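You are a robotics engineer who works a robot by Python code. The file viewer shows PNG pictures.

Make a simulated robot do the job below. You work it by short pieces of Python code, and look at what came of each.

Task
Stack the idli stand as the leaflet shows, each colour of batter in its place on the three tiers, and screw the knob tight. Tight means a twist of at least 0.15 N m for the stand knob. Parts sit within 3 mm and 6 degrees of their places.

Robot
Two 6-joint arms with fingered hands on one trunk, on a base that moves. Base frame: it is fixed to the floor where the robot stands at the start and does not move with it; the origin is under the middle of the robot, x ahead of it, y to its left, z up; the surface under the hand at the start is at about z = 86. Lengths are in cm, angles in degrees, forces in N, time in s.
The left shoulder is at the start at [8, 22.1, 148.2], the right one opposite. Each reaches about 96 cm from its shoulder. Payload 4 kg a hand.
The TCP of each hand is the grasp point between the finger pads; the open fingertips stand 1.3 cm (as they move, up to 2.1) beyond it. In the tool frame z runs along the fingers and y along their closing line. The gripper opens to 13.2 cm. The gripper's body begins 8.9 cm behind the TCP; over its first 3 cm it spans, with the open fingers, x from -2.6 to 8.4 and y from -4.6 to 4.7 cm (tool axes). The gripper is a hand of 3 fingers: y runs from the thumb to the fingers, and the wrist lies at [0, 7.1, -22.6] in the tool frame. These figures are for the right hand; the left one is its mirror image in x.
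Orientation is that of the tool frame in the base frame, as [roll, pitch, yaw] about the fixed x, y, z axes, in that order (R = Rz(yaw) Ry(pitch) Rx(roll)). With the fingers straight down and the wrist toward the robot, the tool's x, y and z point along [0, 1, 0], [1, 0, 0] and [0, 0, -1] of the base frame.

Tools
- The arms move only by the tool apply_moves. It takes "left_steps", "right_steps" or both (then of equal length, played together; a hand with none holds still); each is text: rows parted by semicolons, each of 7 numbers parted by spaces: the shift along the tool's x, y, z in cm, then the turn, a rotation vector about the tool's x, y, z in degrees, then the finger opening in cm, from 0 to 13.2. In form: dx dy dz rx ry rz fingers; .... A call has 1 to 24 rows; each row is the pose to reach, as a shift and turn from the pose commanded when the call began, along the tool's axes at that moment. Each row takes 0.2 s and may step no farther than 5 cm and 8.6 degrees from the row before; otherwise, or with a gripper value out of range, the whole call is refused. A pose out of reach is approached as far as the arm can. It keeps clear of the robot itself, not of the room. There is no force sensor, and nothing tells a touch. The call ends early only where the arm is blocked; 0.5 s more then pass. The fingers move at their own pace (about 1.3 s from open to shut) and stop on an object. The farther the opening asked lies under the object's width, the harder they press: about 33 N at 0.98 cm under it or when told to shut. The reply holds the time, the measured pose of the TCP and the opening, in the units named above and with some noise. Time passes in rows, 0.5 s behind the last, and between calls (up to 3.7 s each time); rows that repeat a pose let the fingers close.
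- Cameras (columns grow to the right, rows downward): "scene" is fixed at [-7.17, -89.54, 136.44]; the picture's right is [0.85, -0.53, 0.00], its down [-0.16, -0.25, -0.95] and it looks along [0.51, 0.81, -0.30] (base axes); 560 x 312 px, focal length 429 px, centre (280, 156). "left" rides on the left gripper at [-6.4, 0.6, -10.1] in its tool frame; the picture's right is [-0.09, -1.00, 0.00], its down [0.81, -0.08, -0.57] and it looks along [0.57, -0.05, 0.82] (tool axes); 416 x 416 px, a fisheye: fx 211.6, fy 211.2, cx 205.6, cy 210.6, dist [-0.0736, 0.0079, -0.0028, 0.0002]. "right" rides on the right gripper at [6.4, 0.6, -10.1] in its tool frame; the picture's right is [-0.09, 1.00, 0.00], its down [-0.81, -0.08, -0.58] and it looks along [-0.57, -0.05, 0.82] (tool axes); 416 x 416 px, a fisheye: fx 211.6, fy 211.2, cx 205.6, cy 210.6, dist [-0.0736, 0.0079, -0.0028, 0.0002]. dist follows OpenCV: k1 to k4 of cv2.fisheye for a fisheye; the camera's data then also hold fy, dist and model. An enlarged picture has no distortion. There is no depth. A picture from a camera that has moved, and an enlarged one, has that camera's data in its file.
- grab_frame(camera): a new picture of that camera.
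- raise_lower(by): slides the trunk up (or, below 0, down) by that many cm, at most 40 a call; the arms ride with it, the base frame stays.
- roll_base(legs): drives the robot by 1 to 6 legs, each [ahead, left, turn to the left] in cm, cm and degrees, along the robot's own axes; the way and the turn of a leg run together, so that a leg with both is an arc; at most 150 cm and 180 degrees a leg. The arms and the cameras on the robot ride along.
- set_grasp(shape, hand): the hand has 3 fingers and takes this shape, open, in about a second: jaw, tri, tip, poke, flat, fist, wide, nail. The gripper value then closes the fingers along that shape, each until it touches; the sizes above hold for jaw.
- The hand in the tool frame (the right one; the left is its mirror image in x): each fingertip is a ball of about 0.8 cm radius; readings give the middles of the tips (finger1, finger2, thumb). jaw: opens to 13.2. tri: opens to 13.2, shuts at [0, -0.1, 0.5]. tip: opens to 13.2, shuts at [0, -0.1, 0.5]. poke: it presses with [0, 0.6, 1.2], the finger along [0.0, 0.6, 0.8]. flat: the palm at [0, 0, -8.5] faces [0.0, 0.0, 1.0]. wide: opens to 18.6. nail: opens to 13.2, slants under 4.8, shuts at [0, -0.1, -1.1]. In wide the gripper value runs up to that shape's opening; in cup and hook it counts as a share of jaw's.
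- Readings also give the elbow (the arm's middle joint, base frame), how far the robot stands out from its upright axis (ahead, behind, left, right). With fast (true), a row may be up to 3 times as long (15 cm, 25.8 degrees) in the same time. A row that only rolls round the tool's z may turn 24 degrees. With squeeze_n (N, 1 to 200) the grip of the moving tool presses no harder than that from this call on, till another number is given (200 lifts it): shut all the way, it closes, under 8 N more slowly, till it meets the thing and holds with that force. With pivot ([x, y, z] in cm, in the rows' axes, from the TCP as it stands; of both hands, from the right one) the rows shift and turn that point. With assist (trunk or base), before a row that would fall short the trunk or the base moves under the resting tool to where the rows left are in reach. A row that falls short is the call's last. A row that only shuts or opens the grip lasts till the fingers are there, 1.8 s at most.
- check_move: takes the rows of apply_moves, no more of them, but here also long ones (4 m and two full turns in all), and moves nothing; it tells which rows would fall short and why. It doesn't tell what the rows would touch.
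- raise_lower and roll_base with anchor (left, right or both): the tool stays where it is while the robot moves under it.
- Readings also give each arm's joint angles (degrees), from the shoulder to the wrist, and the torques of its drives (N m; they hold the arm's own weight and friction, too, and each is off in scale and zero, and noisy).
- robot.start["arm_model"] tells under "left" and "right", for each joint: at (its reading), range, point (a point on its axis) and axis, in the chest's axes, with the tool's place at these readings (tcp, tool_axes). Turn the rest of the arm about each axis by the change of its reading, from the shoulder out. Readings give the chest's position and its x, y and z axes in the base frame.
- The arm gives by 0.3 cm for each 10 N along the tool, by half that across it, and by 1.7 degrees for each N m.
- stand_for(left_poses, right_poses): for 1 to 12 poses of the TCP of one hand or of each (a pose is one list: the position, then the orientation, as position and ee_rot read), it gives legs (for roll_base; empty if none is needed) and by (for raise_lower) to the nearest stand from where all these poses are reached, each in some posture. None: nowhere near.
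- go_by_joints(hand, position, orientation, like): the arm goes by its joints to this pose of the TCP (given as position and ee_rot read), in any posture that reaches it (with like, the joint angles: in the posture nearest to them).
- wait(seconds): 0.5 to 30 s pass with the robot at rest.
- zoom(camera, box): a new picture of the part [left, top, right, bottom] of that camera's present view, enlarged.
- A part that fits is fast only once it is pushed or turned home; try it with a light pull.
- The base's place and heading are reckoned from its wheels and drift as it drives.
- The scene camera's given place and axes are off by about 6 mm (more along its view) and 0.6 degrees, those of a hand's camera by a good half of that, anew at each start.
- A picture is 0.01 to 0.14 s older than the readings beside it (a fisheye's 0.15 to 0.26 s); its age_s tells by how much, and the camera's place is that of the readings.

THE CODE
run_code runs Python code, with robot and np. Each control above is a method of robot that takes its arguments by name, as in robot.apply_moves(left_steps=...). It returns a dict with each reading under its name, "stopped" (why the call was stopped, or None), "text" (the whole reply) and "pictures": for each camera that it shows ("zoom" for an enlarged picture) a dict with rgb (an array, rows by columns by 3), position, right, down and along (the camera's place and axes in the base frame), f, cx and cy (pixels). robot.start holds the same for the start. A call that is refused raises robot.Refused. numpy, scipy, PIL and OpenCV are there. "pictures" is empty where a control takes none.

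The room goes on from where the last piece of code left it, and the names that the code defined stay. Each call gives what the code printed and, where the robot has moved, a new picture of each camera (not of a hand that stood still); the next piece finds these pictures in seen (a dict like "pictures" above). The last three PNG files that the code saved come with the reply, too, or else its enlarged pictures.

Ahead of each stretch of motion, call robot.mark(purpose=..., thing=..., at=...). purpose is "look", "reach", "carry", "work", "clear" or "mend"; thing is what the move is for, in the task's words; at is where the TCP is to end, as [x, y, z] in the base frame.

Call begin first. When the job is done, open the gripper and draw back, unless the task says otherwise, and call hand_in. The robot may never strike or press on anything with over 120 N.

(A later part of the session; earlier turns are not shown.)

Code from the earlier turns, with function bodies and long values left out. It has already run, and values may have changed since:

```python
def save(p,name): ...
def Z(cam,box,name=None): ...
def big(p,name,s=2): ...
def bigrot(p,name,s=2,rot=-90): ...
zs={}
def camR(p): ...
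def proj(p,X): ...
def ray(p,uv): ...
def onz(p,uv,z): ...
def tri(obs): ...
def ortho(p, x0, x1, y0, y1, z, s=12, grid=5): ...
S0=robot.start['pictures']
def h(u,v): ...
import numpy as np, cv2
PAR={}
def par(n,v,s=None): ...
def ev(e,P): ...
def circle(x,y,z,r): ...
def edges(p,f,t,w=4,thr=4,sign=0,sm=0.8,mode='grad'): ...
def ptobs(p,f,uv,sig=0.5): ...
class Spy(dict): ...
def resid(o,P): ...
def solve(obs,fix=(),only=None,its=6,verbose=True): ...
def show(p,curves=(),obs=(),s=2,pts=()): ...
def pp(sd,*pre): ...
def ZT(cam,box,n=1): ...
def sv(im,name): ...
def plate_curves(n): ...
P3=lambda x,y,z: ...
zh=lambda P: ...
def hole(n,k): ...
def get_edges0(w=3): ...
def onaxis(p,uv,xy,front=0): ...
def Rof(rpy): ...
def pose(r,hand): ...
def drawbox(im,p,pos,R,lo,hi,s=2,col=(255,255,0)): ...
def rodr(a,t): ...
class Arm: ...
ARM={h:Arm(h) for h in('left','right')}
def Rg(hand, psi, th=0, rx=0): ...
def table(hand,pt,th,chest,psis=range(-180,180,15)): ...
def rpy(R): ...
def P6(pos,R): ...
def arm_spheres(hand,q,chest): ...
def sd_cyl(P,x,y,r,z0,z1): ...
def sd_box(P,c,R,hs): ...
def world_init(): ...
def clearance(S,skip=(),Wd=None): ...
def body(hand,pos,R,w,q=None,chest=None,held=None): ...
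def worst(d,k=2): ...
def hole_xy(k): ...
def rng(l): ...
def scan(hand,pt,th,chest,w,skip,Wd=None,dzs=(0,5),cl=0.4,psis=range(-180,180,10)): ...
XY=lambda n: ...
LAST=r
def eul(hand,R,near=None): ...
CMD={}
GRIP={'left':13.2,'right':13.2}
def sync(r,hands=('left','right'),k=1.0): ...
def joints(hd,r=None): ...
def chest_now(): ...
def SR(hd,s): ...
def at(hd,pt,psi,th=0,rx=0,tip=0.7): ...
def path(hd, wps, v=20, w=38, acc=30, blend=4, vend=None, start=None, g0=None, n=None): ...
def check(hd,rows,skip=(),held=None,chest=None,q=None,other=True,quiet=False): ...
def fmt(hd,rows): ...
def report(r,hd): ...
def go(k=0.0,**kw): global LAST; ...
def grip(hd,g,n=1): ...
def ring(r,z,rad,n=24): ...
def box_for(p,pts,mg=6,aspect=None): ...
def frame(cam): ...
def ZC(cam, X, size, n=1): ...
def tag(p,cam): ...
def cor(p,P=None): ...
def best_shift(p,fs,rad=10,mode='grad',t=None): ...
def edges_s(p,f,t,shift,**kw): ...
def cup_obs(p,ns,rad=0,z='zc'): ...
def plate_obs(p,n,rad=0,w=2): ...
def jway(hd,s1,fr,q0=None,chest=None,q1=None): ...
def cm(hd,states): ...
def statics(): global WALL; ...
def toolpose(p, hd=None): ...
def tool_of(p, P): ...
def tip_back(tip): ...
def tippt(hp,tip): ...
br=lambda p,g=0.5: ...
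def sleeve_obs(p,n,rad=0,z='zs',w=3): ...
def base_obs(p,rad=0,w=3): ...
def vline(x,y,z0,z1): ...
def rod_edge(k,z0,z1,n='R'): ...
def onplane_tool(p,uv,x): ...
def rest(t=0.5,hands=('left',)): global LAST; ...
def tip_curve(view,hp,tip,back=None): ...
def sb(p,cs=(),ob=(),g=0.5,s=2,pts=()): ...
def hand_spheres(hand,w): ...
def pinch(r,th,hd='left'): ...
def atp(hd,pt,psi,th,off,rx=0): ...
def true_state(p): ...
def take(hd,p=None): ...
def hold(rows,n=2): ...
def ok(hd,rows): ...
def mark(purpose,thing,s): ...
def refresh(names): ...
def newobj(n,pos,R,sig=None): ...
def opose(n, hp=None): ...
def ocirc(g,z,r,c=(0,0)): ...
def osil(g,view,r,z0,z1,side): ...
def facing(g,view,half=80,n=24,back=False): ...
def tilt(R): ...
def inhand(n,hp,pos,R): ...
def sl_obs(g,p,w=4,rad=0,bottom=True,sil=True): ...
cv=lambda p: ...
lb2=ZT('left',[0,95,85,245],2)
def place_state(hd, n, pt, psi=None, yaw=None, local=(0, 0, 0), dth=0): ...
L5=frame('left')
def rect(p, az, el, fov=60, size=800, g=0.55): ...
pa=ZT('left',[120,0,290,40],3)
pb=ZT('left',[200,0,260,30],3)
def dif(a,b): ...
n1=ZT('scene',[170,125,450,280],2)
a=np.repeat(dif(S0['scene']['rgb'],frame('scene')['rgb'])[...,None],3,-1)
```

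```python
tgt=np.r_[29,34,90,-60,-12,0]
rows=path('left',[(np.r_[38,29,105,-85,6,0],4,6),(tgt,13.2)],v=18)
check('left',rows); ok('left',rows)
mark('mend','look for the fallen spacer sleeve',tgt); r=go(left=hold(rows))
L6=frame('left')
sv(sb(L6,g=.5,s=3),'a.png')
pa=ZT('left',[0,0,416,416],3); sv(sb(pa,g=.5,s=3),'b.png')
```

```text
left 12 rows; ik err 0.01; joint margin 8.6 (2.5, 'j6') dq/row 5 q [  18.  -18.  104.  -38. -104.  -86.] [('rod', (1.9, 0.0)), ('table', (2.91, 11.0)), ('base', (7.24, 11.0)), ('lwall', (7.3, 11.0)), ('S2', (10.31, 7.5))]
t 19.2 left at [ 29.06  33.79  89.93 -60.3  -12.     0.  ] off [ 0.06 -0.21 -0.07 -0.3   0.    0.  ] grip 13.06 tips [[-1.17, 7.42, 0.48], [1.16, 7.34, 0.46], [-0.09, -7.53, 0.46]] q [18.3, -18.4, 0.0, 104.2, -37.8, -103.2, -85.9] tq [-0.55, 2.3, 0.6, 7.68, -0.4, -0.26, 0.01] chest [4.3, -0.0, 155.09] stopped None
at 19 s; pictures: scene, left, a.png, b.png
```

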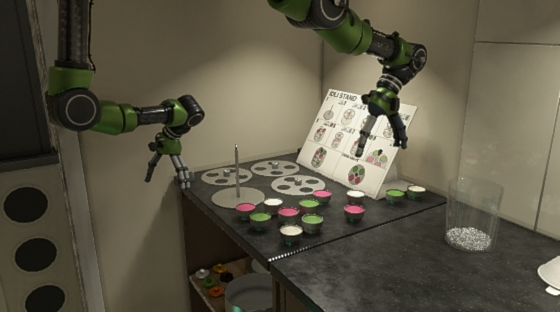

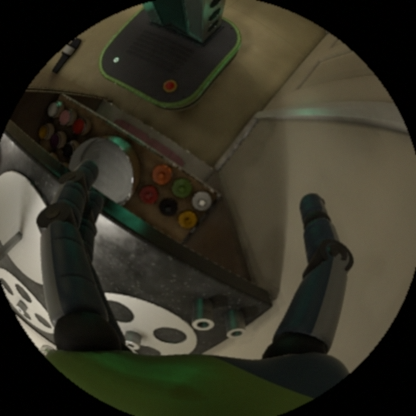

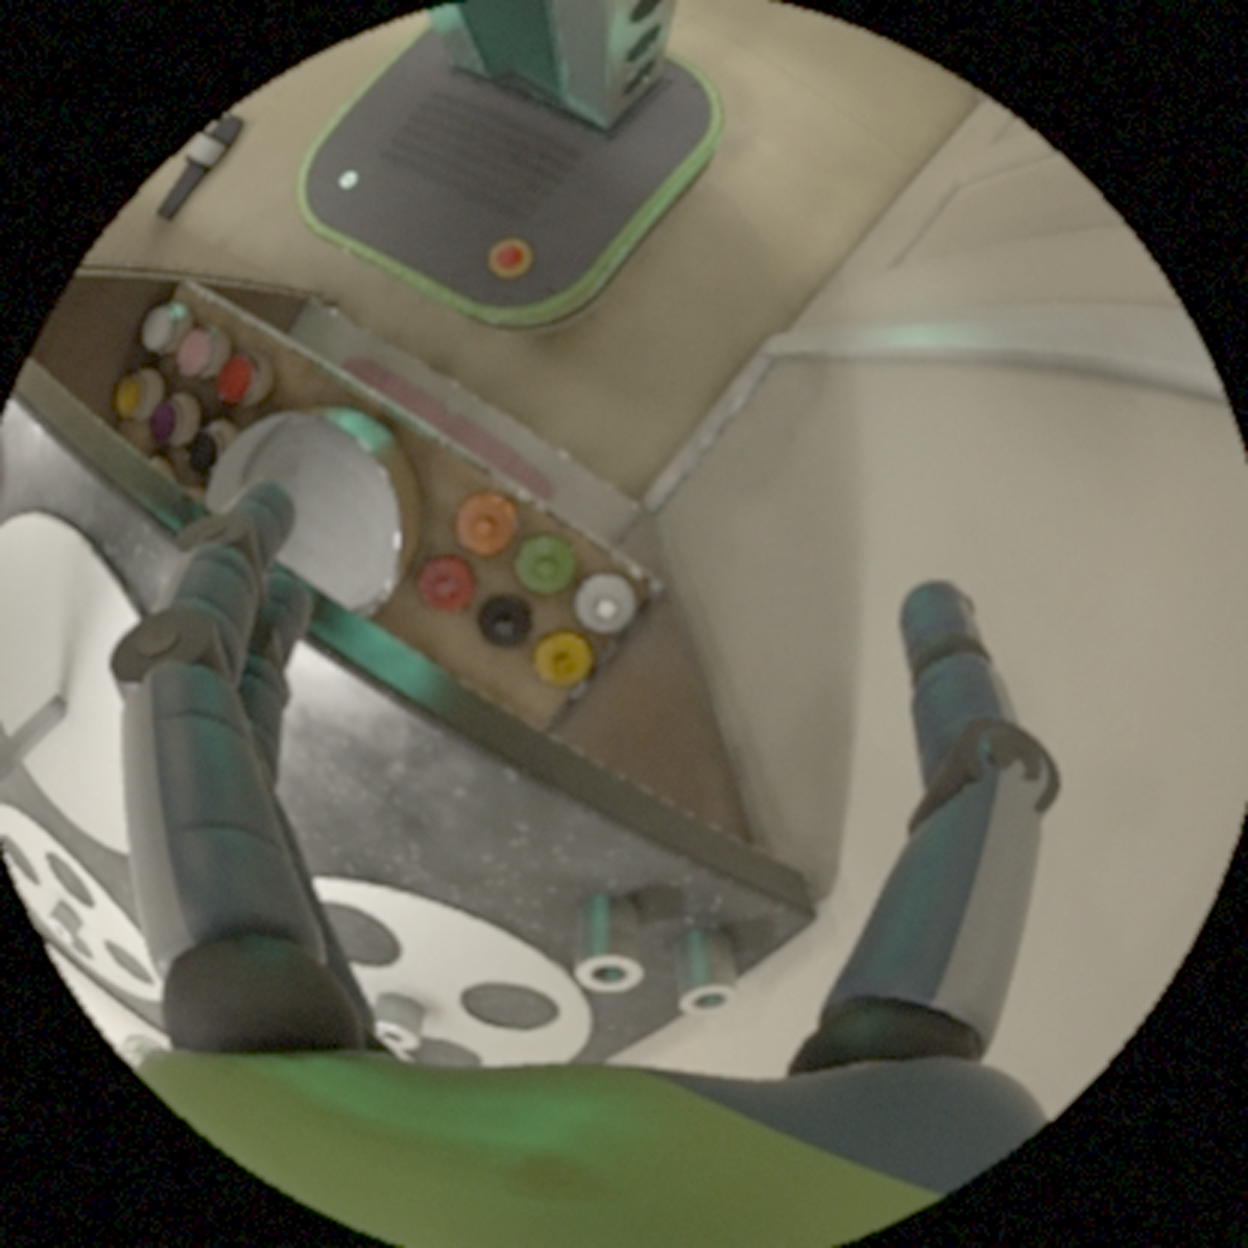

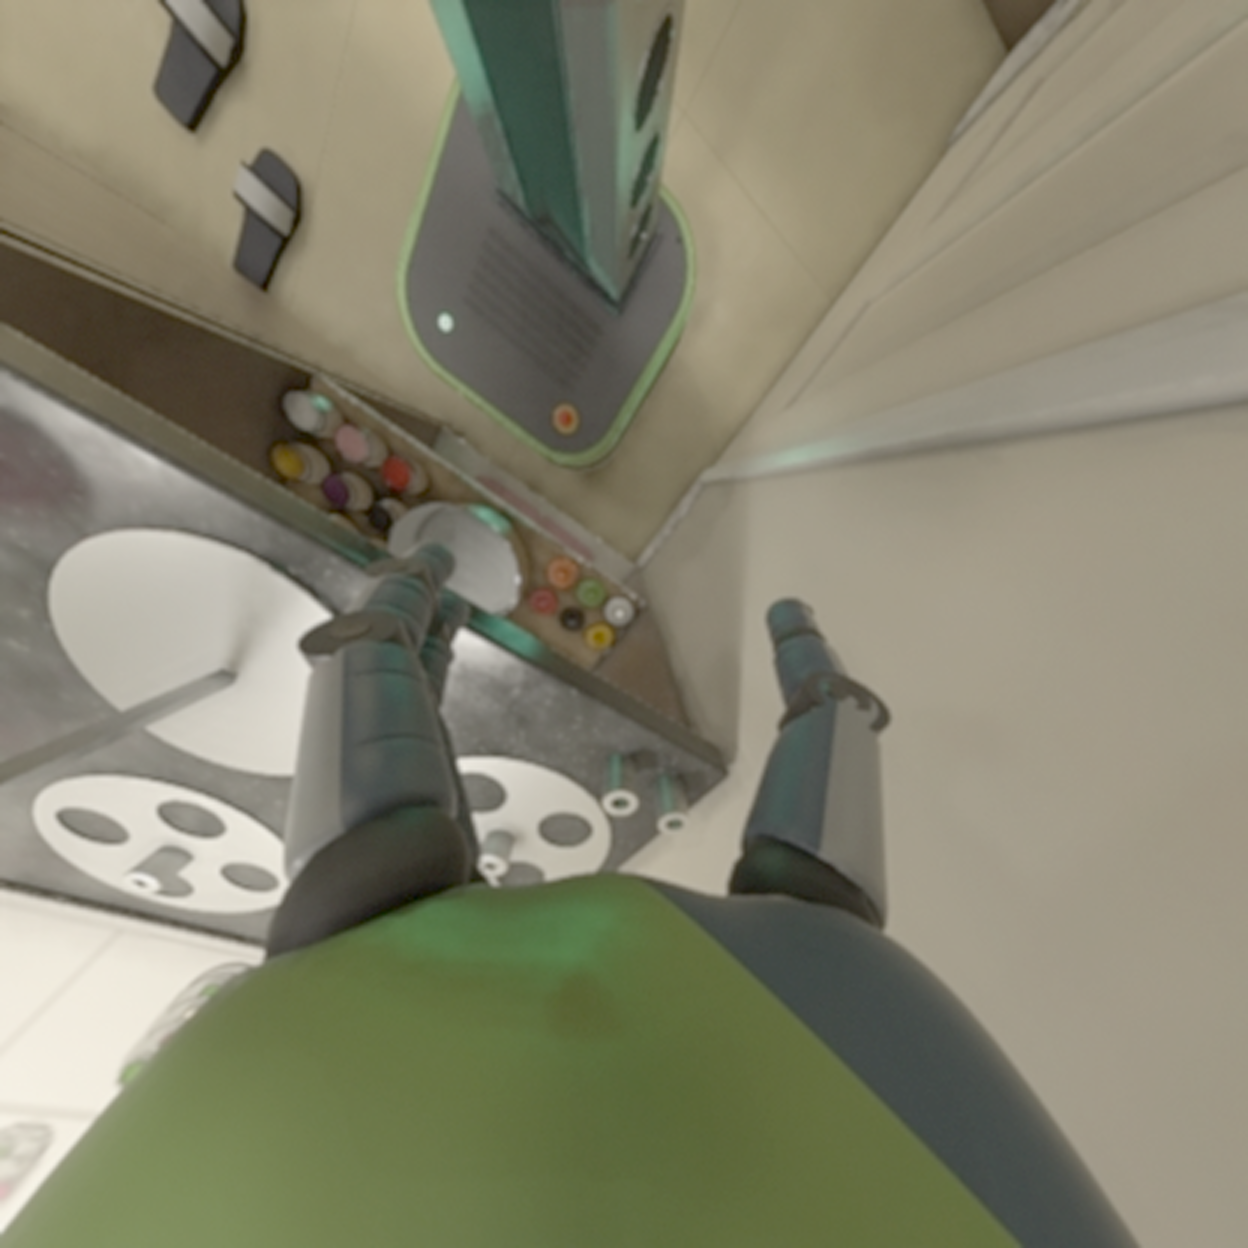

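```python
sv(sb(ZT('left',[60,70,150,150],3),g=.5),'a.png')
sv(sb(ZT('left',[130,95,240,200],3),g=.5),'b.png')
sv(sb(ZT('left',[215,5,320,110],3),g=.6),'c.png')
```

```text
at 19 s; pictures: a.png, b.png, c.png
```

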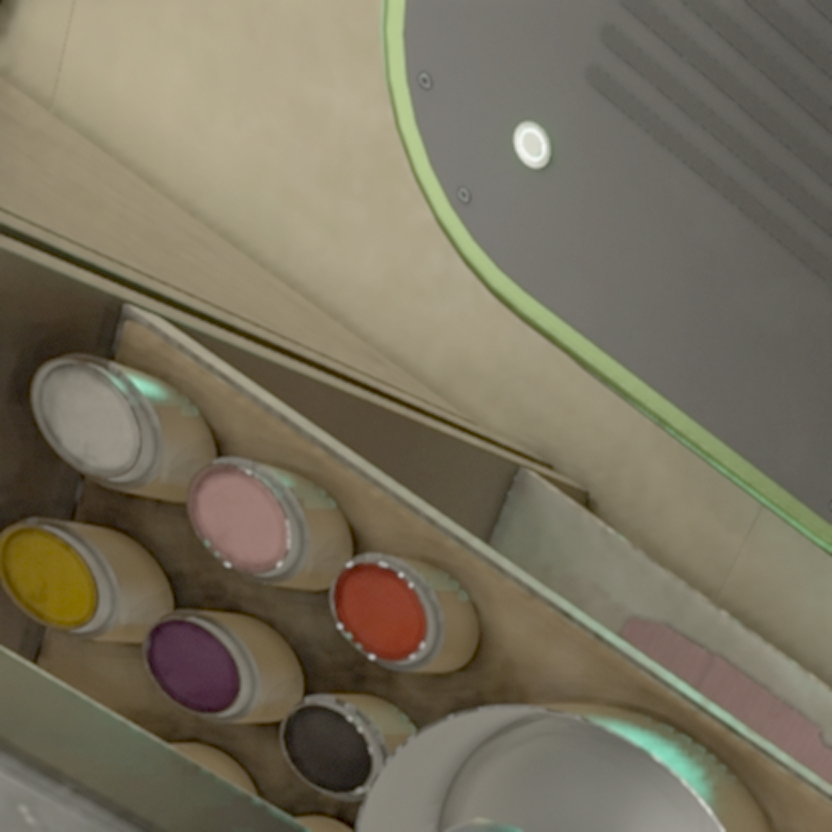

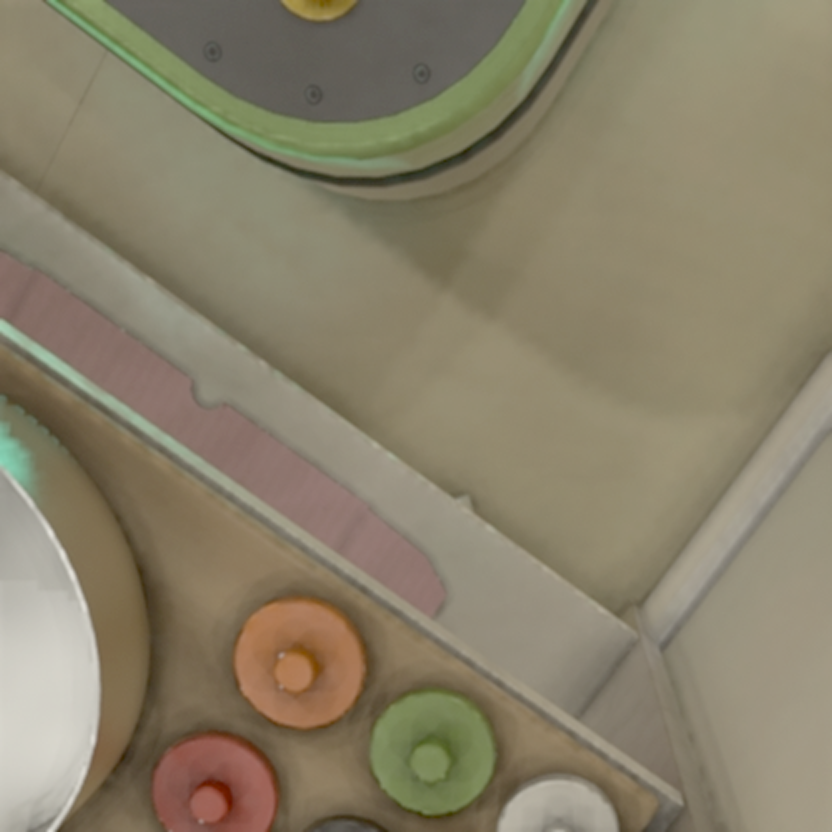

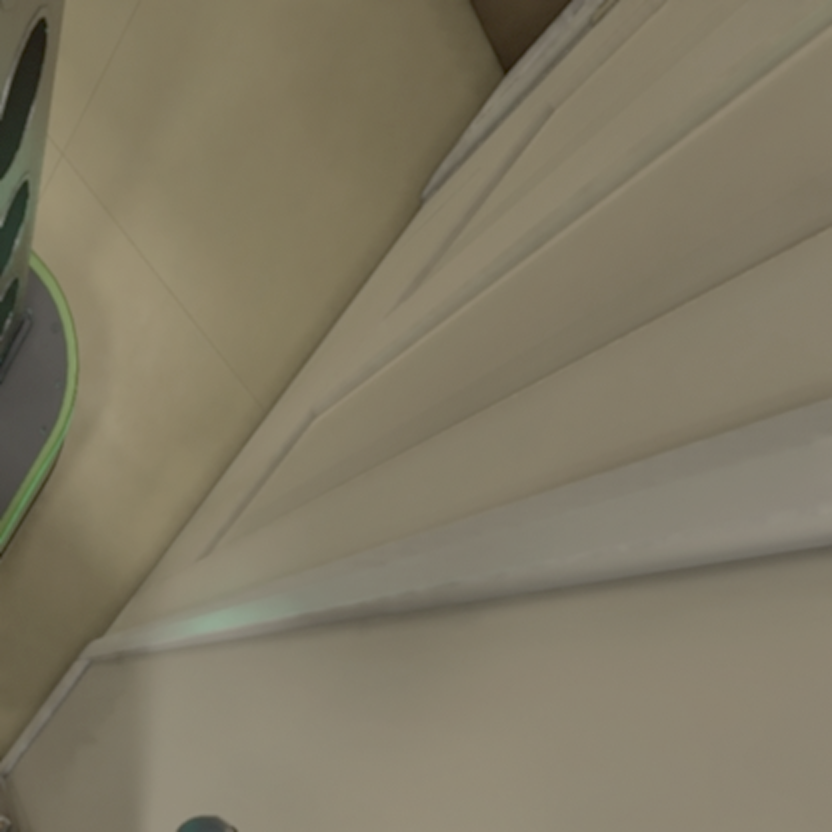

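```python
pb=ZT('left',[130,95,240,200],1); X=onz(cor(pb),h(465,500),1.0); print(X)
pz_=ZC('left',X,30,6); 
def stretch(p,lo=1,hi=99):
    a=p['rgb'].astype(float); l,hh=np.percentile(a,[lo,hi]); return dict(p,rgb=np.clip((a-l)/(hh-l)*255,0,255).astype(np.uint8))
sv(show(stretch(pz_)),'a.png')
sv(sb(lb2,pts=[X+[0,3,0]],g=.5),'b.png')
print('shelf edge on z=8,10',onz(cor(pb),np.array([h(0,172),h(640,635)]),8),onz(cor(pb),np.array([h(0,172),h(640,635)]),12))
print('wall foot',onz(cor(pb),np.array([h(640,605),h(830,355)]),0))
```

```text
[38.83 33.05  1.  ]
shelf edge on z=8,10 [[37.95 -1.    8.  ]
 [38.54 48.05  8.  ]] [[37.41  0.39 12.  ]
 [37.97 47.33 12.  ]]
wall foot [[37.81 48.13  0.  ]
 [15.87 48.8   0.  ]]
at 19 s; pictures: a.png, b.png
```

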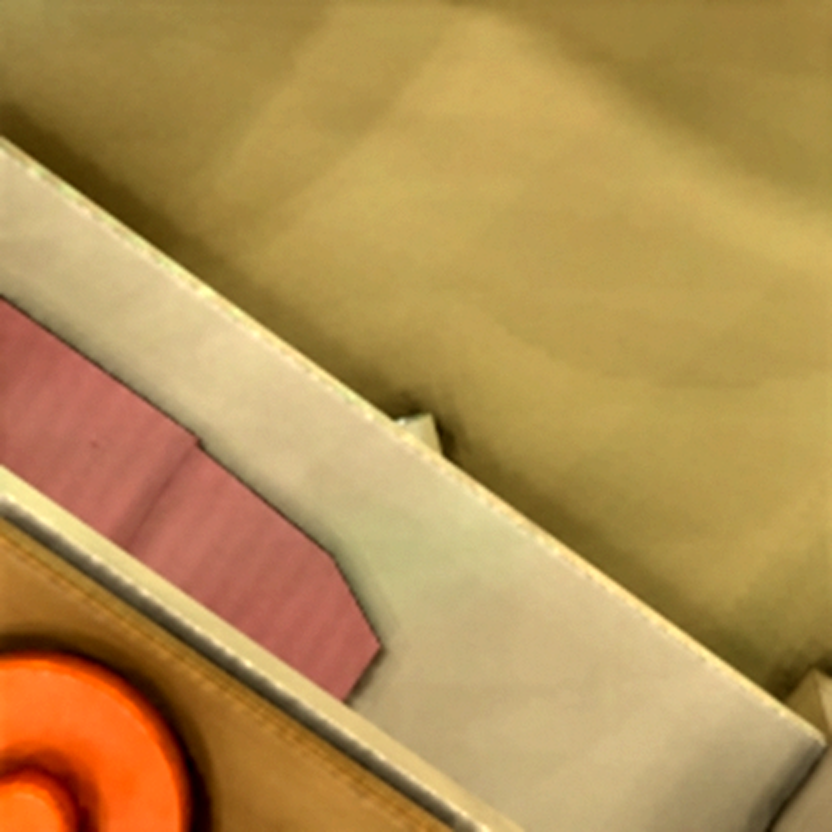

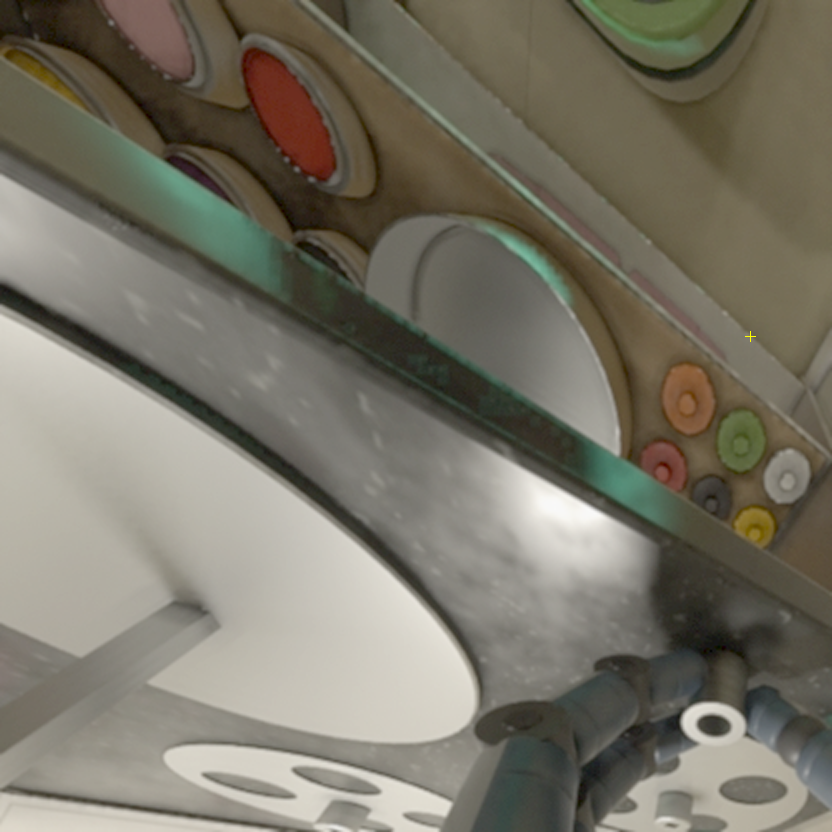

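```python
pw=ZT('left',[0,0,416,416],3); Rn=frame('right')
print('estop',tri([(cor(L6),np.array([170,85.7])),(cor(L5),np.array([201,6.5]))]),'lamp',tri([(cor(L6),np.array([116,59.5])),(cor(L5),np.array([135.7,17]))]))
sv(ortho(br(pw,.6),-150,60,-100,70,0,s=4,grid=20),'a.png')
sv(ortho(br(Rn,.6),-200,60,-200,70,0,s=3,grid=20),'b.png')
sv(ortho(br(pw,.6),-40,50,-40,50,18,s=8,grid=10),'c.png')
```

```text
estop (array([18.93, 13.32, 25.29]), [0.08, 0.08]) lamp (array([ 18.92, -13.78,  24.91]), [0.17, 0.17])
at 19 s; pictures: a.png, b.png, c.png
```

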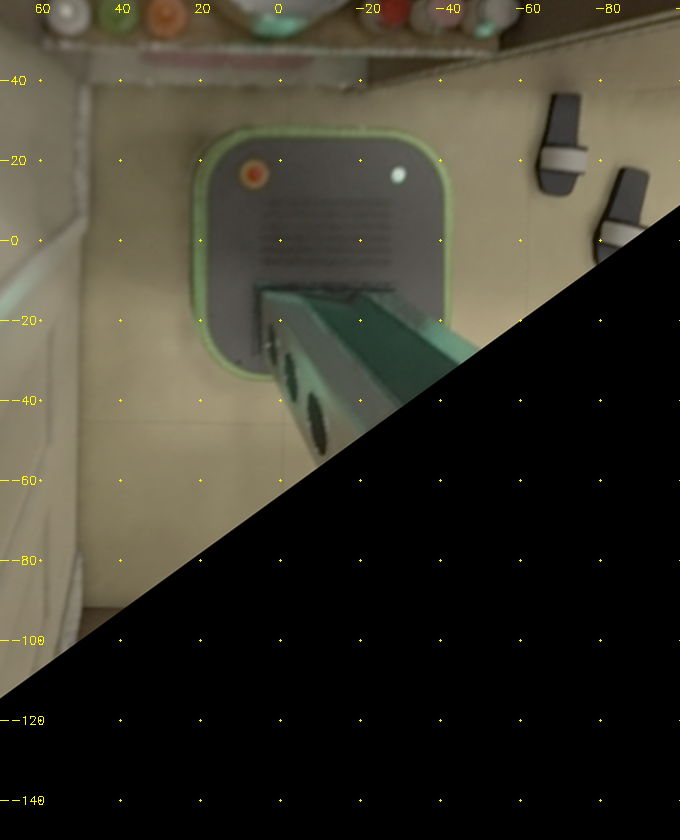

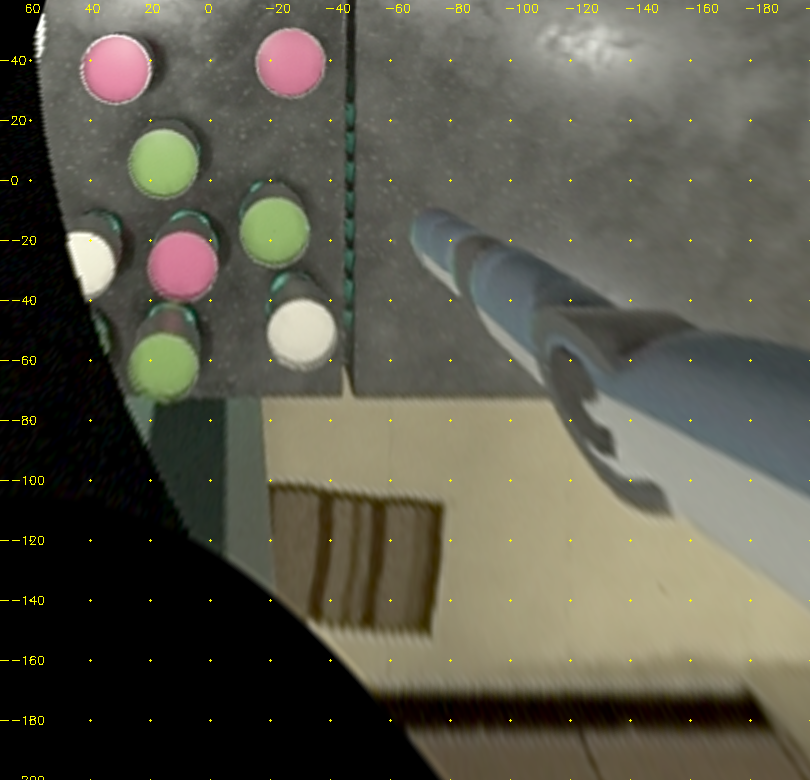

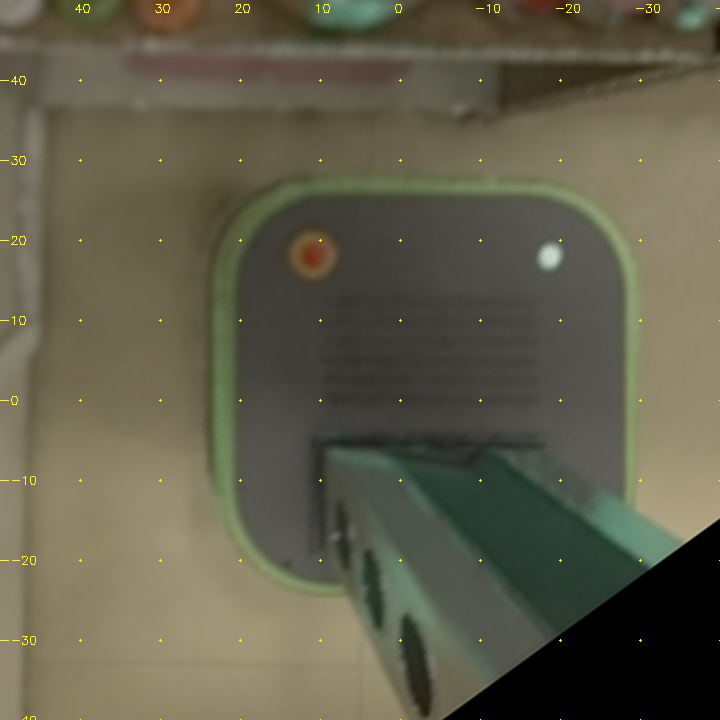

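```python
take('left',L6); take('right',Rn)
ch=chest_now()
s_=at('right',XY('g2')+[97],150); print('cup posture',ARM['right'].any(s_[:3],SR('right',s_),ch))
for q in ([0,-10,120,0,-95,-60],[0,-15,125,0,-100,-90],[0,-20,130,0,-100,-110],[5,-20,125,10,-100,-90]):
    p,R,pts,_=ARM['right'].fk(np.array(q,float),ch); S=body('right',p,R,6,np.array(q,float),ch)
    print(q,p,eul('right',R),'xmax',(S[:,0]+S[:,3]).max().round(1),'zmin',(S[:,2]-S[:,3]).min().round(1),'elbow',pts[2],worst(clearance(S)))
chl=ch+[-22,0,-80]
for nm,s_ in (('lean35',at('left',[40,33,1.5],-90,35)),('lean45',at('left',[41,33,1.5],-90,45)),('vert',at('left',[31,33,1.1],-90,0)),('vert-40',at('left',[31,33,1.1],-40,0)),('vert-150',at('left',[31,33,1.1],-150,0)),('wait',at('left',[22,33,18],-90,25))):
    q=ARM['left'].any(s_[:3],SR('left',s_),chl); print(nm,q,None if q is None else ARM['left'].fk(q,chl)[2][[2,4]])
```

```text
left true [ 28.85  33.84  89.94 -60.21 -11.93  -0.05] true-cmd [-0.15 -0.16 -0.06 -0.21  0.07 -0.05]
right true [ 71.42 -13.58 105.57  -0.11   0.09   0.17] true-cmd [-0.26  0.08  0.07 -0.01  0.09  0.07]
cup posture [ -31.16   11.4    87.06  -34.91  -78.99 -118.08]
[0, -10, 120, 0, -95, -60] [ 52.77 -14.25 105.63] [ 59.09  13.14 -47.77] xmax 55.7 zmin 101.5 elbow [  9.25 -22.11 117.23] [('g3', 12.62), ('c2', 13.66)]
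[0, -15, 125, 0, -100, -90] [ 43.27 -13.03 104.39] [ 89.99  10.23 -40.02] xmax 45.3 zmin 100.6 elbow [  5.99 -22.11 117.6 ] [('c2', 11.27), ('g3', 13.1)]
[0, -20, 130, 0, -100, -110] [ 36.99 -13.58 104.49] [110.29   9.61 -36.49] xmax 41.9 zmin 100.9 elbow [  2.76 -22.11 118.26] [('c2', 12.16), ('table', 14.89)]
[5, -20, 125, 10, -100, -90] [ 39.25 -11.77 103.69] [ 86.72   5.37 -49.73] xmax 41.8 zmin 99.5 elbow [  2.8  -21.31 118.26] [('c2', 10.32), ('table', 13.46)]
lean35 [  6.05   5.03  60.91 -58.03 -44.34 -47.27] [[-2.94 22.8  37.84]
 [26.65 25.93 20.56]]
lean45 [  6.41   4.29  56.68 -72.65 -37.29 -27.01] [[-3.43 22.79 37.75]
 [24.55 25.93 17.95]]
vert [  5.41   9.23  62.68 -42.01 -72.98 -82.28] [[-0.26 22.97 38.47]
 [31.   25.93 24.36]]
vert-40 [  7.86  20.69  46.19 -28.63 -95.7  -43.35] [[ 6.66 24.35 41.16]
 [36.42 28.45 24.37]]
vert-150 [  12.03   -0.07   74.01  -19.22  -37.13 -150.53] [[-6.31 22.83 37.35]
 [24.87 29.47 24.36]]
wait [  9.93 -24.24 120.41 -38.06 -69.52 -85.74] [[-21.74  19.99  39.04]
 [ 12.16  25.93  39.08]]
at 19 s; pictures: none, as the robot has not moved
```

```python
def fkstate(hd,q,ch=None,near=None):
    p,R,_,_=ARM[hd].fk(np.array(q,float),chest_now() if ch is None else ch); return np.r_[p,eul(hd,R,CMD[hd][3] if near is None else near)]
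qT=np.array([0,-15,125,0,-100,-90.]); sT=fkstate('right',qT,near=90)
ws=jway('right',sT,(.25,.5,.75),q1=qT); print(np.array(ws))
rr=path('right',[(ws[0],11,20),(ws[1],9,20),(ws[2],7,20),(sT,6.4)],v=20,w=40)
tl=at('left',[44,33,98],-90,25)
rl=path('left',[(np.r_[34,33.5,97,-72,5,0],8,5),(tl,4.5)],v=15,w=30)
check('right',rr); check('left',rl); ok('right',rr); ok('left',rl)
mark('mend','fallen spacer sleeve: arms in, before backing off',tl)
go(left=rl,right=rr)
robot.mark(purpose='mend',thing='fallen spacer sleeve: back off from the counter',at=[22,33,98])
LAST=robot.roll_base(legs=[[-22,0,0]]); print(LAST['text'])
```

```text
[[ 70.9  -12.19  99.43  20.16 -11.2  -14.92]
 [ 65.22 -11.66  97.33  44.25 -11.53 -30.58]
 [ 55.37 -11.94  99.1   67.66  -2.53 -40.26]]
right 17 rows; ik err 0.02; joint margin -3.8 (1.5, 'j6') dq/row 19 q [  -0.  -15.  125.   -0. -100.  -90.] [('p4', (4.8, 7.0)), ('g3', (6.09, 10.0)), ('table', (7.8, 8.0)), ('c2', (8.66, 12.0)), ('leaflet', (10.03, 3.0))]
left 11 rows; ik err 0.01; joint margin 11.6 (0.0, 'j6') dq/row 6 q [ 10. -24. 120. -38. -70. -86.] [('table', (3.25, 0.0)), ('base', (7.31, 0.0)), ('lwall', (7.55, 0.0)), ('rod', (8.24, 10.0)), ('S2', (8.27, 6.0))]
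right hand would fall short: row 2, 3, 4, 5, 6, 7, 8, 9, 10, 11, 12, 13, 14, 15, 16, 17 (row 2: joint 5 at its end (1 is at the shoulder); short by 0.7 cm and 4.0 degrees; another posture of the arm reaches the last pose; with assist the robot looks for a place from which the rows are in reach)
right fingertips at the last pose, as now bent (base frame): [[41.1, -7.1, 108.6], [43.4, -7.1, 109.0], [44.0, -18.6, 99.4]]
Traceback (most recent call last):
  File "code45", line 9, in <module>
    check('right',rr); check('left',rl); ok('right',rr); ok('left',rl)
                                         ~~^^^^^^^^^^^^
RuntimeError: not in reach
at 19 s; pictures: scene
```

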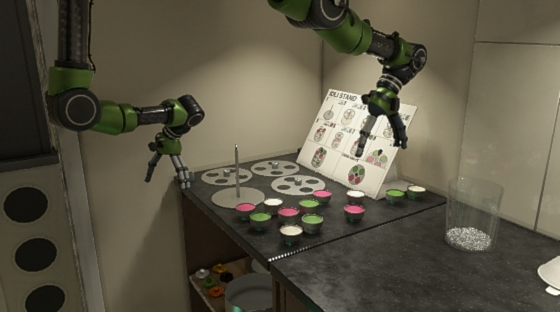

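```python
def jpath(hd,qs,g1,v=20,w=40,s1=None,near=None):
    q0=joints(hd); Q=np.array([q0]+list(qs),float); ch=chest_now()
    # Bezier through the control postures
    from math import comb
    t=np.linspace(0,1,200); n=len(Q)-1; B=sum(comb(n,k)*(t**k*(1-t)**(n-k))[:,None]*Q[k] for k in range(n+1))
    S=[]; nr=CMD[hd][3]
    for q in B: s=fkstate(hd,q,ch,nr); nr=s[3]; S.append(s)
    S=np.array(S); d0=CMD[hd]-S[0]; d1=d0 if s1 is None else s1-S[-1]; S=S+d0+(d1-d0)*t[:,None]
    ds=np.array([max(np.linalg.norm(a[:3]-b[:3]),np.linalg.norm(cv2.Rodrigues(SR(hd,a).T@SR(hd,b))[0])*57.3*v/w,1e-6) for a,b in zip(S[:-1],S[1:])])
    V=np.full(len(S),float(v)); V[0]=V[-1]=.5
    for i in range(len(ds)): V[i+1]=min(V[i+1],np.sqrt(V[i]**2+60*ds[i]))
    for i in range(len(ds))[::-1]: V[i]=min(V[i],np.sqrt(V[i+1]**2+60*ds[i]))
    Tt=np.r_[0,np.cumsum(ds/(.5*(V[1:]+V[:-1])))]; N=int(np.ceil(Tt[-1]/.2)); tt=np.arange(1,N+1)/N*Tt[-1]
    S=np.c_[S,GRIP[hd]+(g1-GRIP[hd])*t]
    return np.stack([np.interp(tt,Tt,S[:,k]) for k in range(7)],1)
rr=jpath('right',[[-5,35,60,3,-98,-20],qT],6.4)
check('right',rr); ok('right',rr); ok('left',rl)
mark('mend','fallen spacer sleeve: arms in, before backing off',tl)
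go(left=rl,right=rr)
robot.mark(purpose='mend',thing='fallen spacer sleeve: back off from the counter',at=[22,33,98])
LAST=robot.roll_base(legs=[[-22,0,0]]); print(LAST['text'])
```

```text
right 18 rows; ik err 0.19; joint margin 0.1 (0.0, 'j6') dq/row 13 q [  -0.  -15.  125.   -0. -100.  -90.] [('p4', (5.94, 8.0)), ('leaflet', (7.36, 4.0)), ('g3', (7.98, 12.0)), ('table', (9.29, 8.0)), ('c2', (9.66, 13.5))]
t 23.8 left at [ 43.96  33.33  98.7  -89.8   24.8    0.1 ] off [ 0.26  0.33  0.07  0.2  -0.2   0.1 ] grip 4.56 tips [[-1.24, 3.1, 0.59], [1.25, 3.06, 0.53], [-0.03, -3.2, 0.37]] q [10.4, -23.8, 0.0, 120.0, -38.1, -69.5, -85.9] tq [-0.05, 1.98, 0.41, 8.58, -0.36, 0.35, 0.09] chest [4.02, 0.03, 155.03] stopped None
t 23.8 right at [ 43.05 -13.16 104.48  89.9   10.3  -39.8 ] off [-0.29 -0.06  0.18  0.03  0.01 -0.15] grip 6.38 tips [[1.16, 3.93, 0.5], [-1.25, 4.04, 0.47], [0.01, -4.04, 0.35]] q [-0.1, -15.3, 0.0, 125.4, -0.2, -99.7, -90.0] tq [-0.02, 4.4, 0.41, 9.03, 0.28, 0.14, 0.06] chest [4.02, 0.03, 155.03] stopped None
t: 26.4
left_position: [22.31, 33.11, 98.57]
left_ee_rot: [-179.8, -25.0, -0.1]
left_grip_width: 4.56
left_shape: jaw
left_fingertips: [[-1.24, 3.1, 0.59], [1.25, 3.06, 0.53], [-0.03, -3.2, 0.37]]
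left_joint angles: [10.4, -23.8, 0.0, 120.1, -38.1, -69.3, -85.7]
left_joint torques: [0.06, 2.0, 0.55, 8.37, -0.27, 0.31, 0.04]
left_elbow: [-21.13, 19.81, 119.29]
right_position: [21.31, -13.23, 104.48]
right_ee_rot: [140.3, 10.3, 179.7]
right_grip_width: 6.38
right_shape: jaw
right_fingertips: [[1.16, 3.93, 0.5], [-1.25, 4.04, 0.47], [0.01, -4.04, 0.35]]
right_joint angles: [0.0, -15.4, 0.0, 125.5, -0.2, -99.7, -90.0]
right_joint torques: [1.35, 4.47, -0.65, 9.57, 0.4, 0.07, -0.05]
right_elbow: [-16.22, -21.89, 118.2]
trunk travel left (down, up): [-80.3, 3.7]
robot x, y, heading: [-17.75, 0.15, -0.1]
stands out: [42.5, 29.0, 40.3, 29.2]
chest position: [-17.57, 0.12, 154.93]
chest axes: [[1.0, -0.0062, -0.0016], [0.0062, 1.0, -0.0001], [0.0016, 0.0001, 1.0]]
at 26 s; pictures: scene, right, left
```

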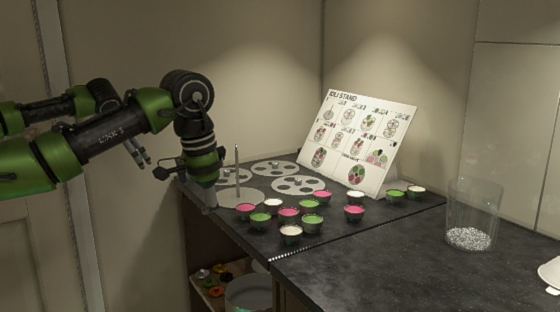

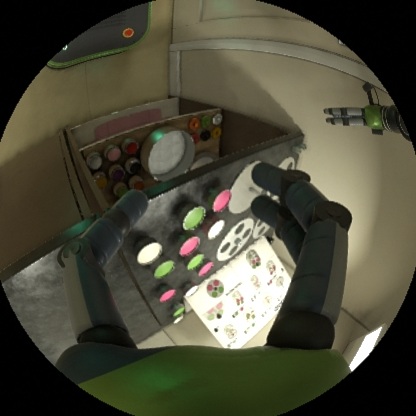

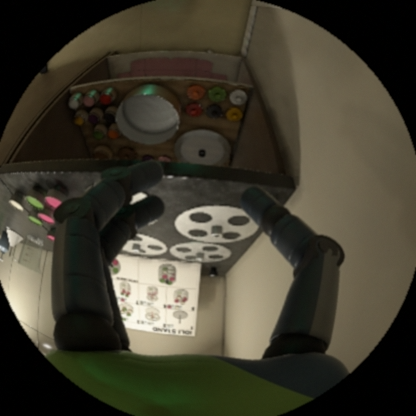

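```python
Xs=np.array([40,33,1.])
F1=ZC('left',Xs,40,3)
robot.mark(purpose='mend',thing='fallen spacer sleeve: lower the trunk',at=[22.3,33.1,18.6])
LAST=robot.raise_lower(by=-40); print(LAST['left_position'],LAST['right_position'],LAST['stopped'])
F2=ZC('left',Xs,60,3)
sv(show(stretch(F1),pts=[Xs]),'a.png'); sv(show(stretch(F2),pts=[Xs]),'b.png')
```

```text
[22.37, 33.05, 58.83] [21.14, -13.35, 64.66] None
at 32 s; pictures: scene, right, left, a.png, b.png
```

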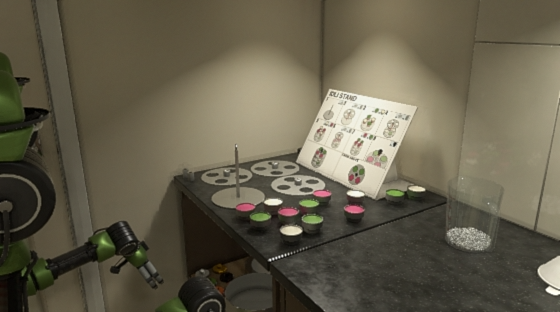

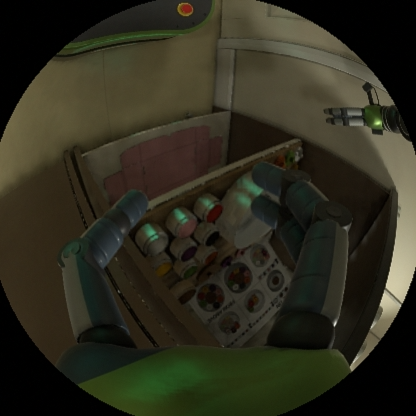

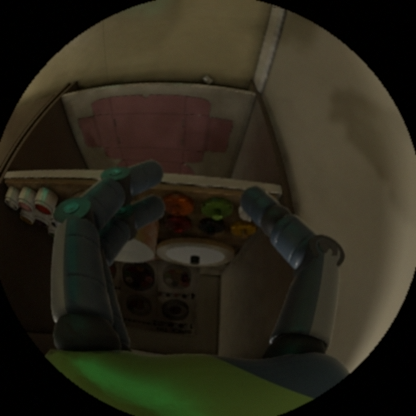

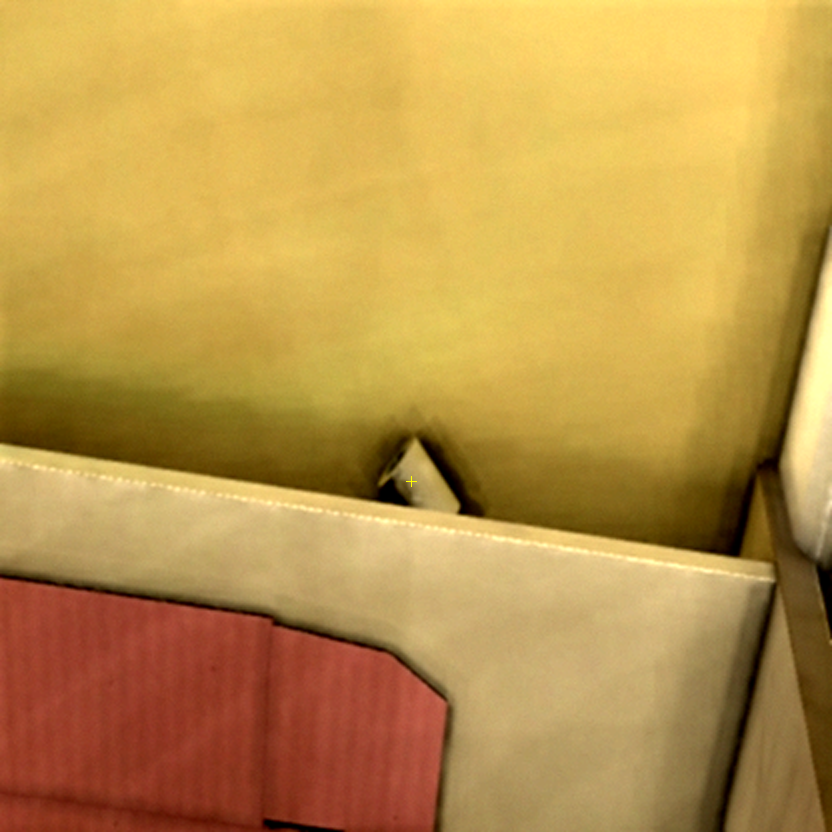

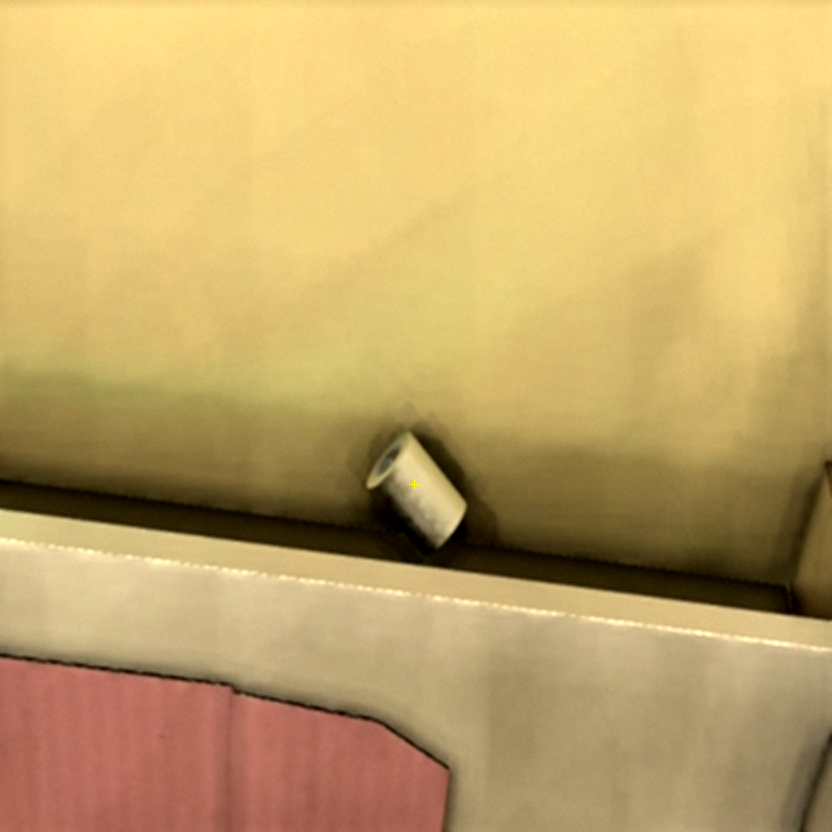

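```python
LAST=robot.raise_lower(by=-40); print(LAST['left_position'],LAST['right_position'],LAST['stopped']); rest(0.5,())
sync(LAST); G0=take('left'); take('right')
F3=ZC('left',Xs,60,4); F4=ZC('left',[39,36,5],170,3); F5=ZC('right',Xs,50,4)
sv(show(stretch(F3),pts=[Xs]),'a.png'); sv(show(stretch(F4),pts=[Xs]),'b.png'); sv(show(stretch(F5),pts=[Xs]),'c.png')
```

```text
[22.21, 33.25, 18.79] [21.22, -13.2, 24.61] None
left true [ 22.19  33.22  18.63 -90.11  24.95   0.12] true-cmd [-0.04 -0.03 -0.15 -0.11 -0.05  0.02]
right true [ 21.02 -13.12  24.53  89.69  10.35 -39.73] true-cmd [-0.19  0.08 -0.06 -0.01  0.05 -0.03]
at 38 s; pictures: scene, right, left, a.png, b.png, c.png
```

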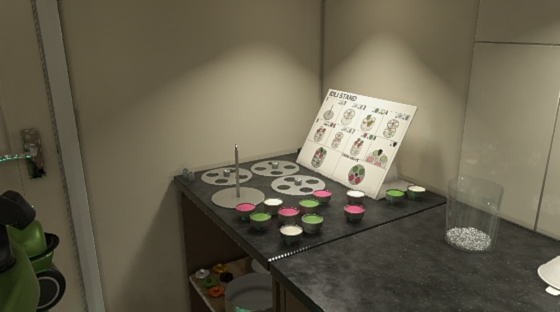

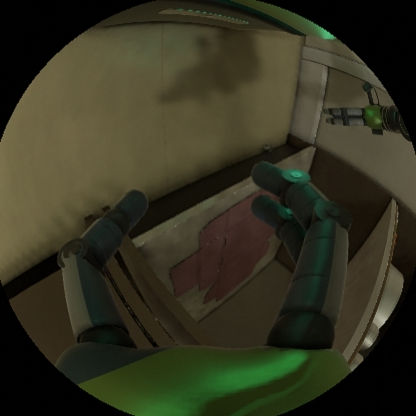

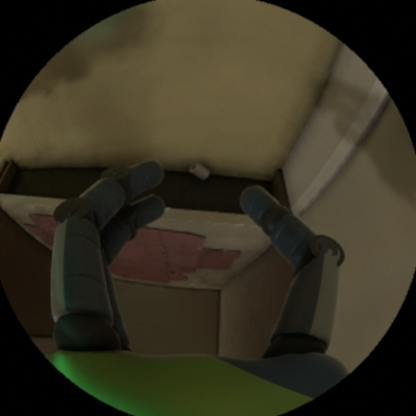

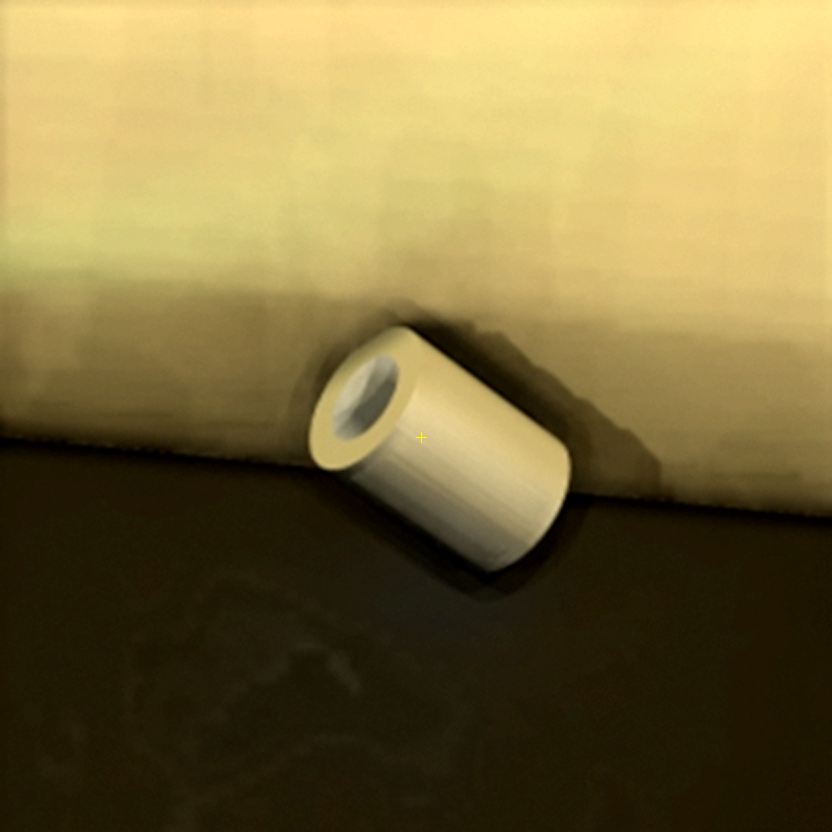

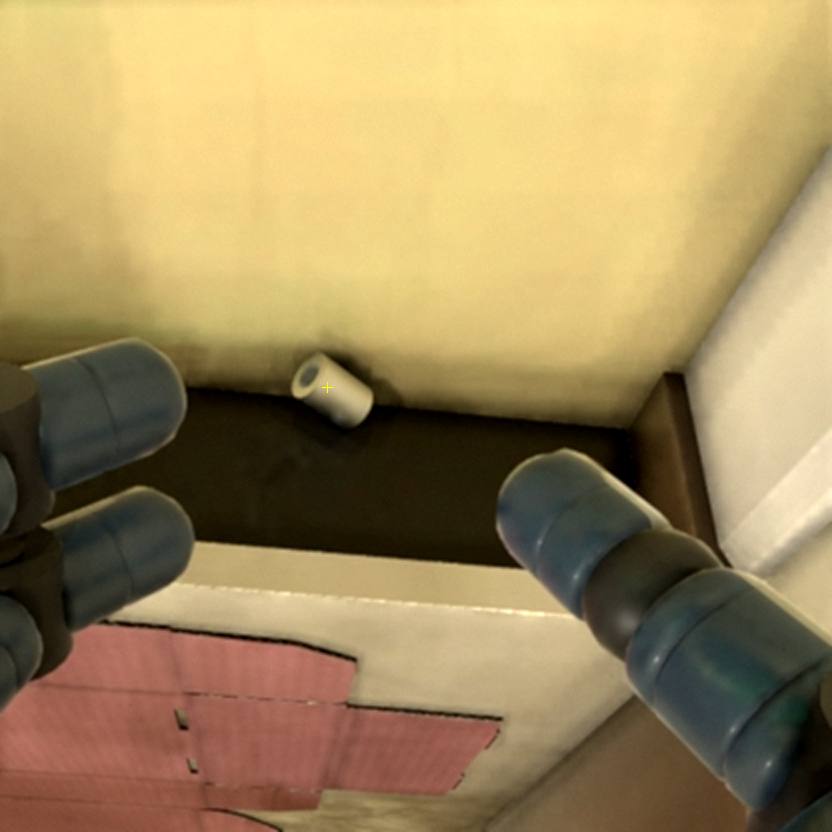

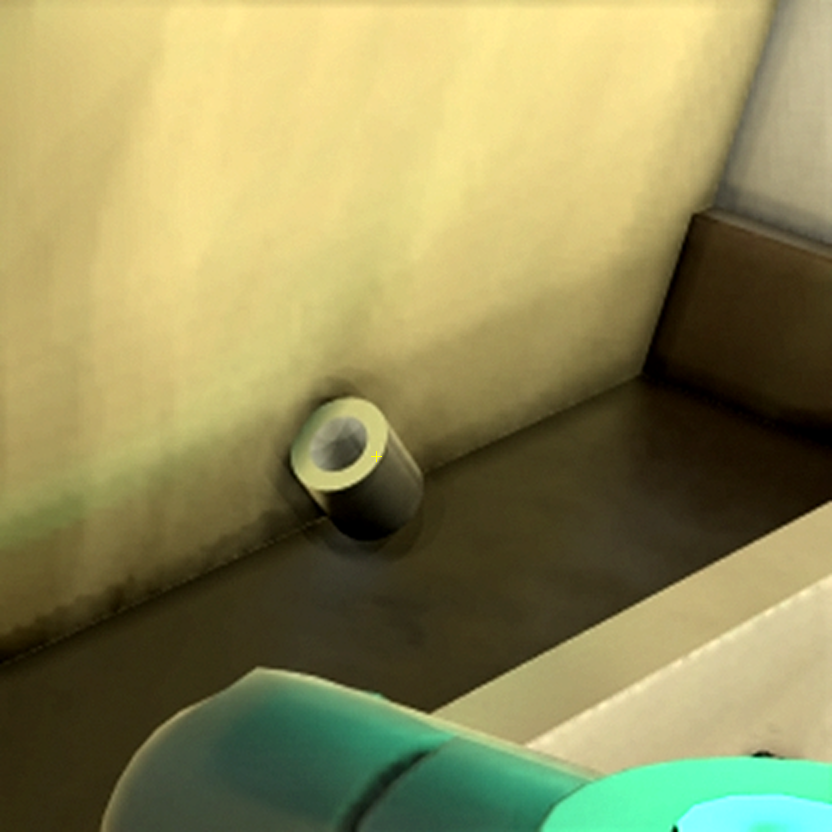

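```python
c0=onz(cor(F3),h(365,398),1.05); print('near face',c0,tri([(cor(F3),h(365,398)),(cor(F5),h(339,443))]))
a=np.radians(225); Rl=np.array([[0,0,1],[np.sin(a),-np.cos(a),0],[np.cos(a),np.sin(a),0]]).T; print(np.linalg.det(Rl))
newobj('fs',c0,Rl); gF=opose('fs')
for rad,w in ((12,10),(0,6),(0,3)):
    o=sl_obs(gF,F3,w,rad); o.append(dict(raw=lambda P:[gF(P)[0][2]-1.05,gF(P)[1][2,2]*5],sig=0.05))
    sd=solve(o,only=['fs'],fix=['fsw'])
o_,R_=gF(PAR); cen=o_-1.4*R_[:,2]; print('centre',cen,'axis az',np.degrees(np.arctan2(R_[1,2],R_[0,2])),R_[:,2])
q=cor(F4)
print('kick foot',onz(q,np.array([h(190,388),h(630,429)]),0),'side panel',onz(q,np.array([h(665,374),h(685,376)]),0))
def line_cross(obsl):
    # a line along y, seen in several pictures: x and z
    A=[];b=[]
    for p,uv in obsl:
        q=cor(p); d=ray(q,uv); n=np.array([d[2],-d[0]]); n/=np.linalg.norm(n); A.append(n); b.append(n@q['position'][[0,2]])
    return np.linalg.lstsq(np.array(A),np.array(b),rcond=None)[0]
print('shelf lower edge',line_cross([(F4,h(320,551)),(F2,h(400,561)),(F1,h(400,505))]),'upper',line_cross([(F4,h(320,594)),(F2,h(400,592)),(F1,h(400,521))]))
sv(sb(F3,[ocirc(gF,0,'rs'),ocirc(gF,-2.8,'rs')],o,g=.7),'a.png')
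```

```text
near face [39.28 32.24  1.05] (array([39.71, 32.22,  0.56]), [0.08, 0.08])
1.0000000000000002
median |res| px 0.65 n 129
median |res| px 0.69 n 121
median |res| px 0.6 n 115
centre [40.66 33.29  0.61] axis az -131.05731335327212 [-0.66 -0.75  0.  ]
kick foot [[42.   26.88  0.  ]
 [42.26 47.3   0.  ]] side panel [[38.45 47.4   0.  ]
 [38.46 48.28  0.  ]]
shelf lower edge [38.25 10.07] upper [38.25 11.8 ]
at 38 s; pictures: a.png
```

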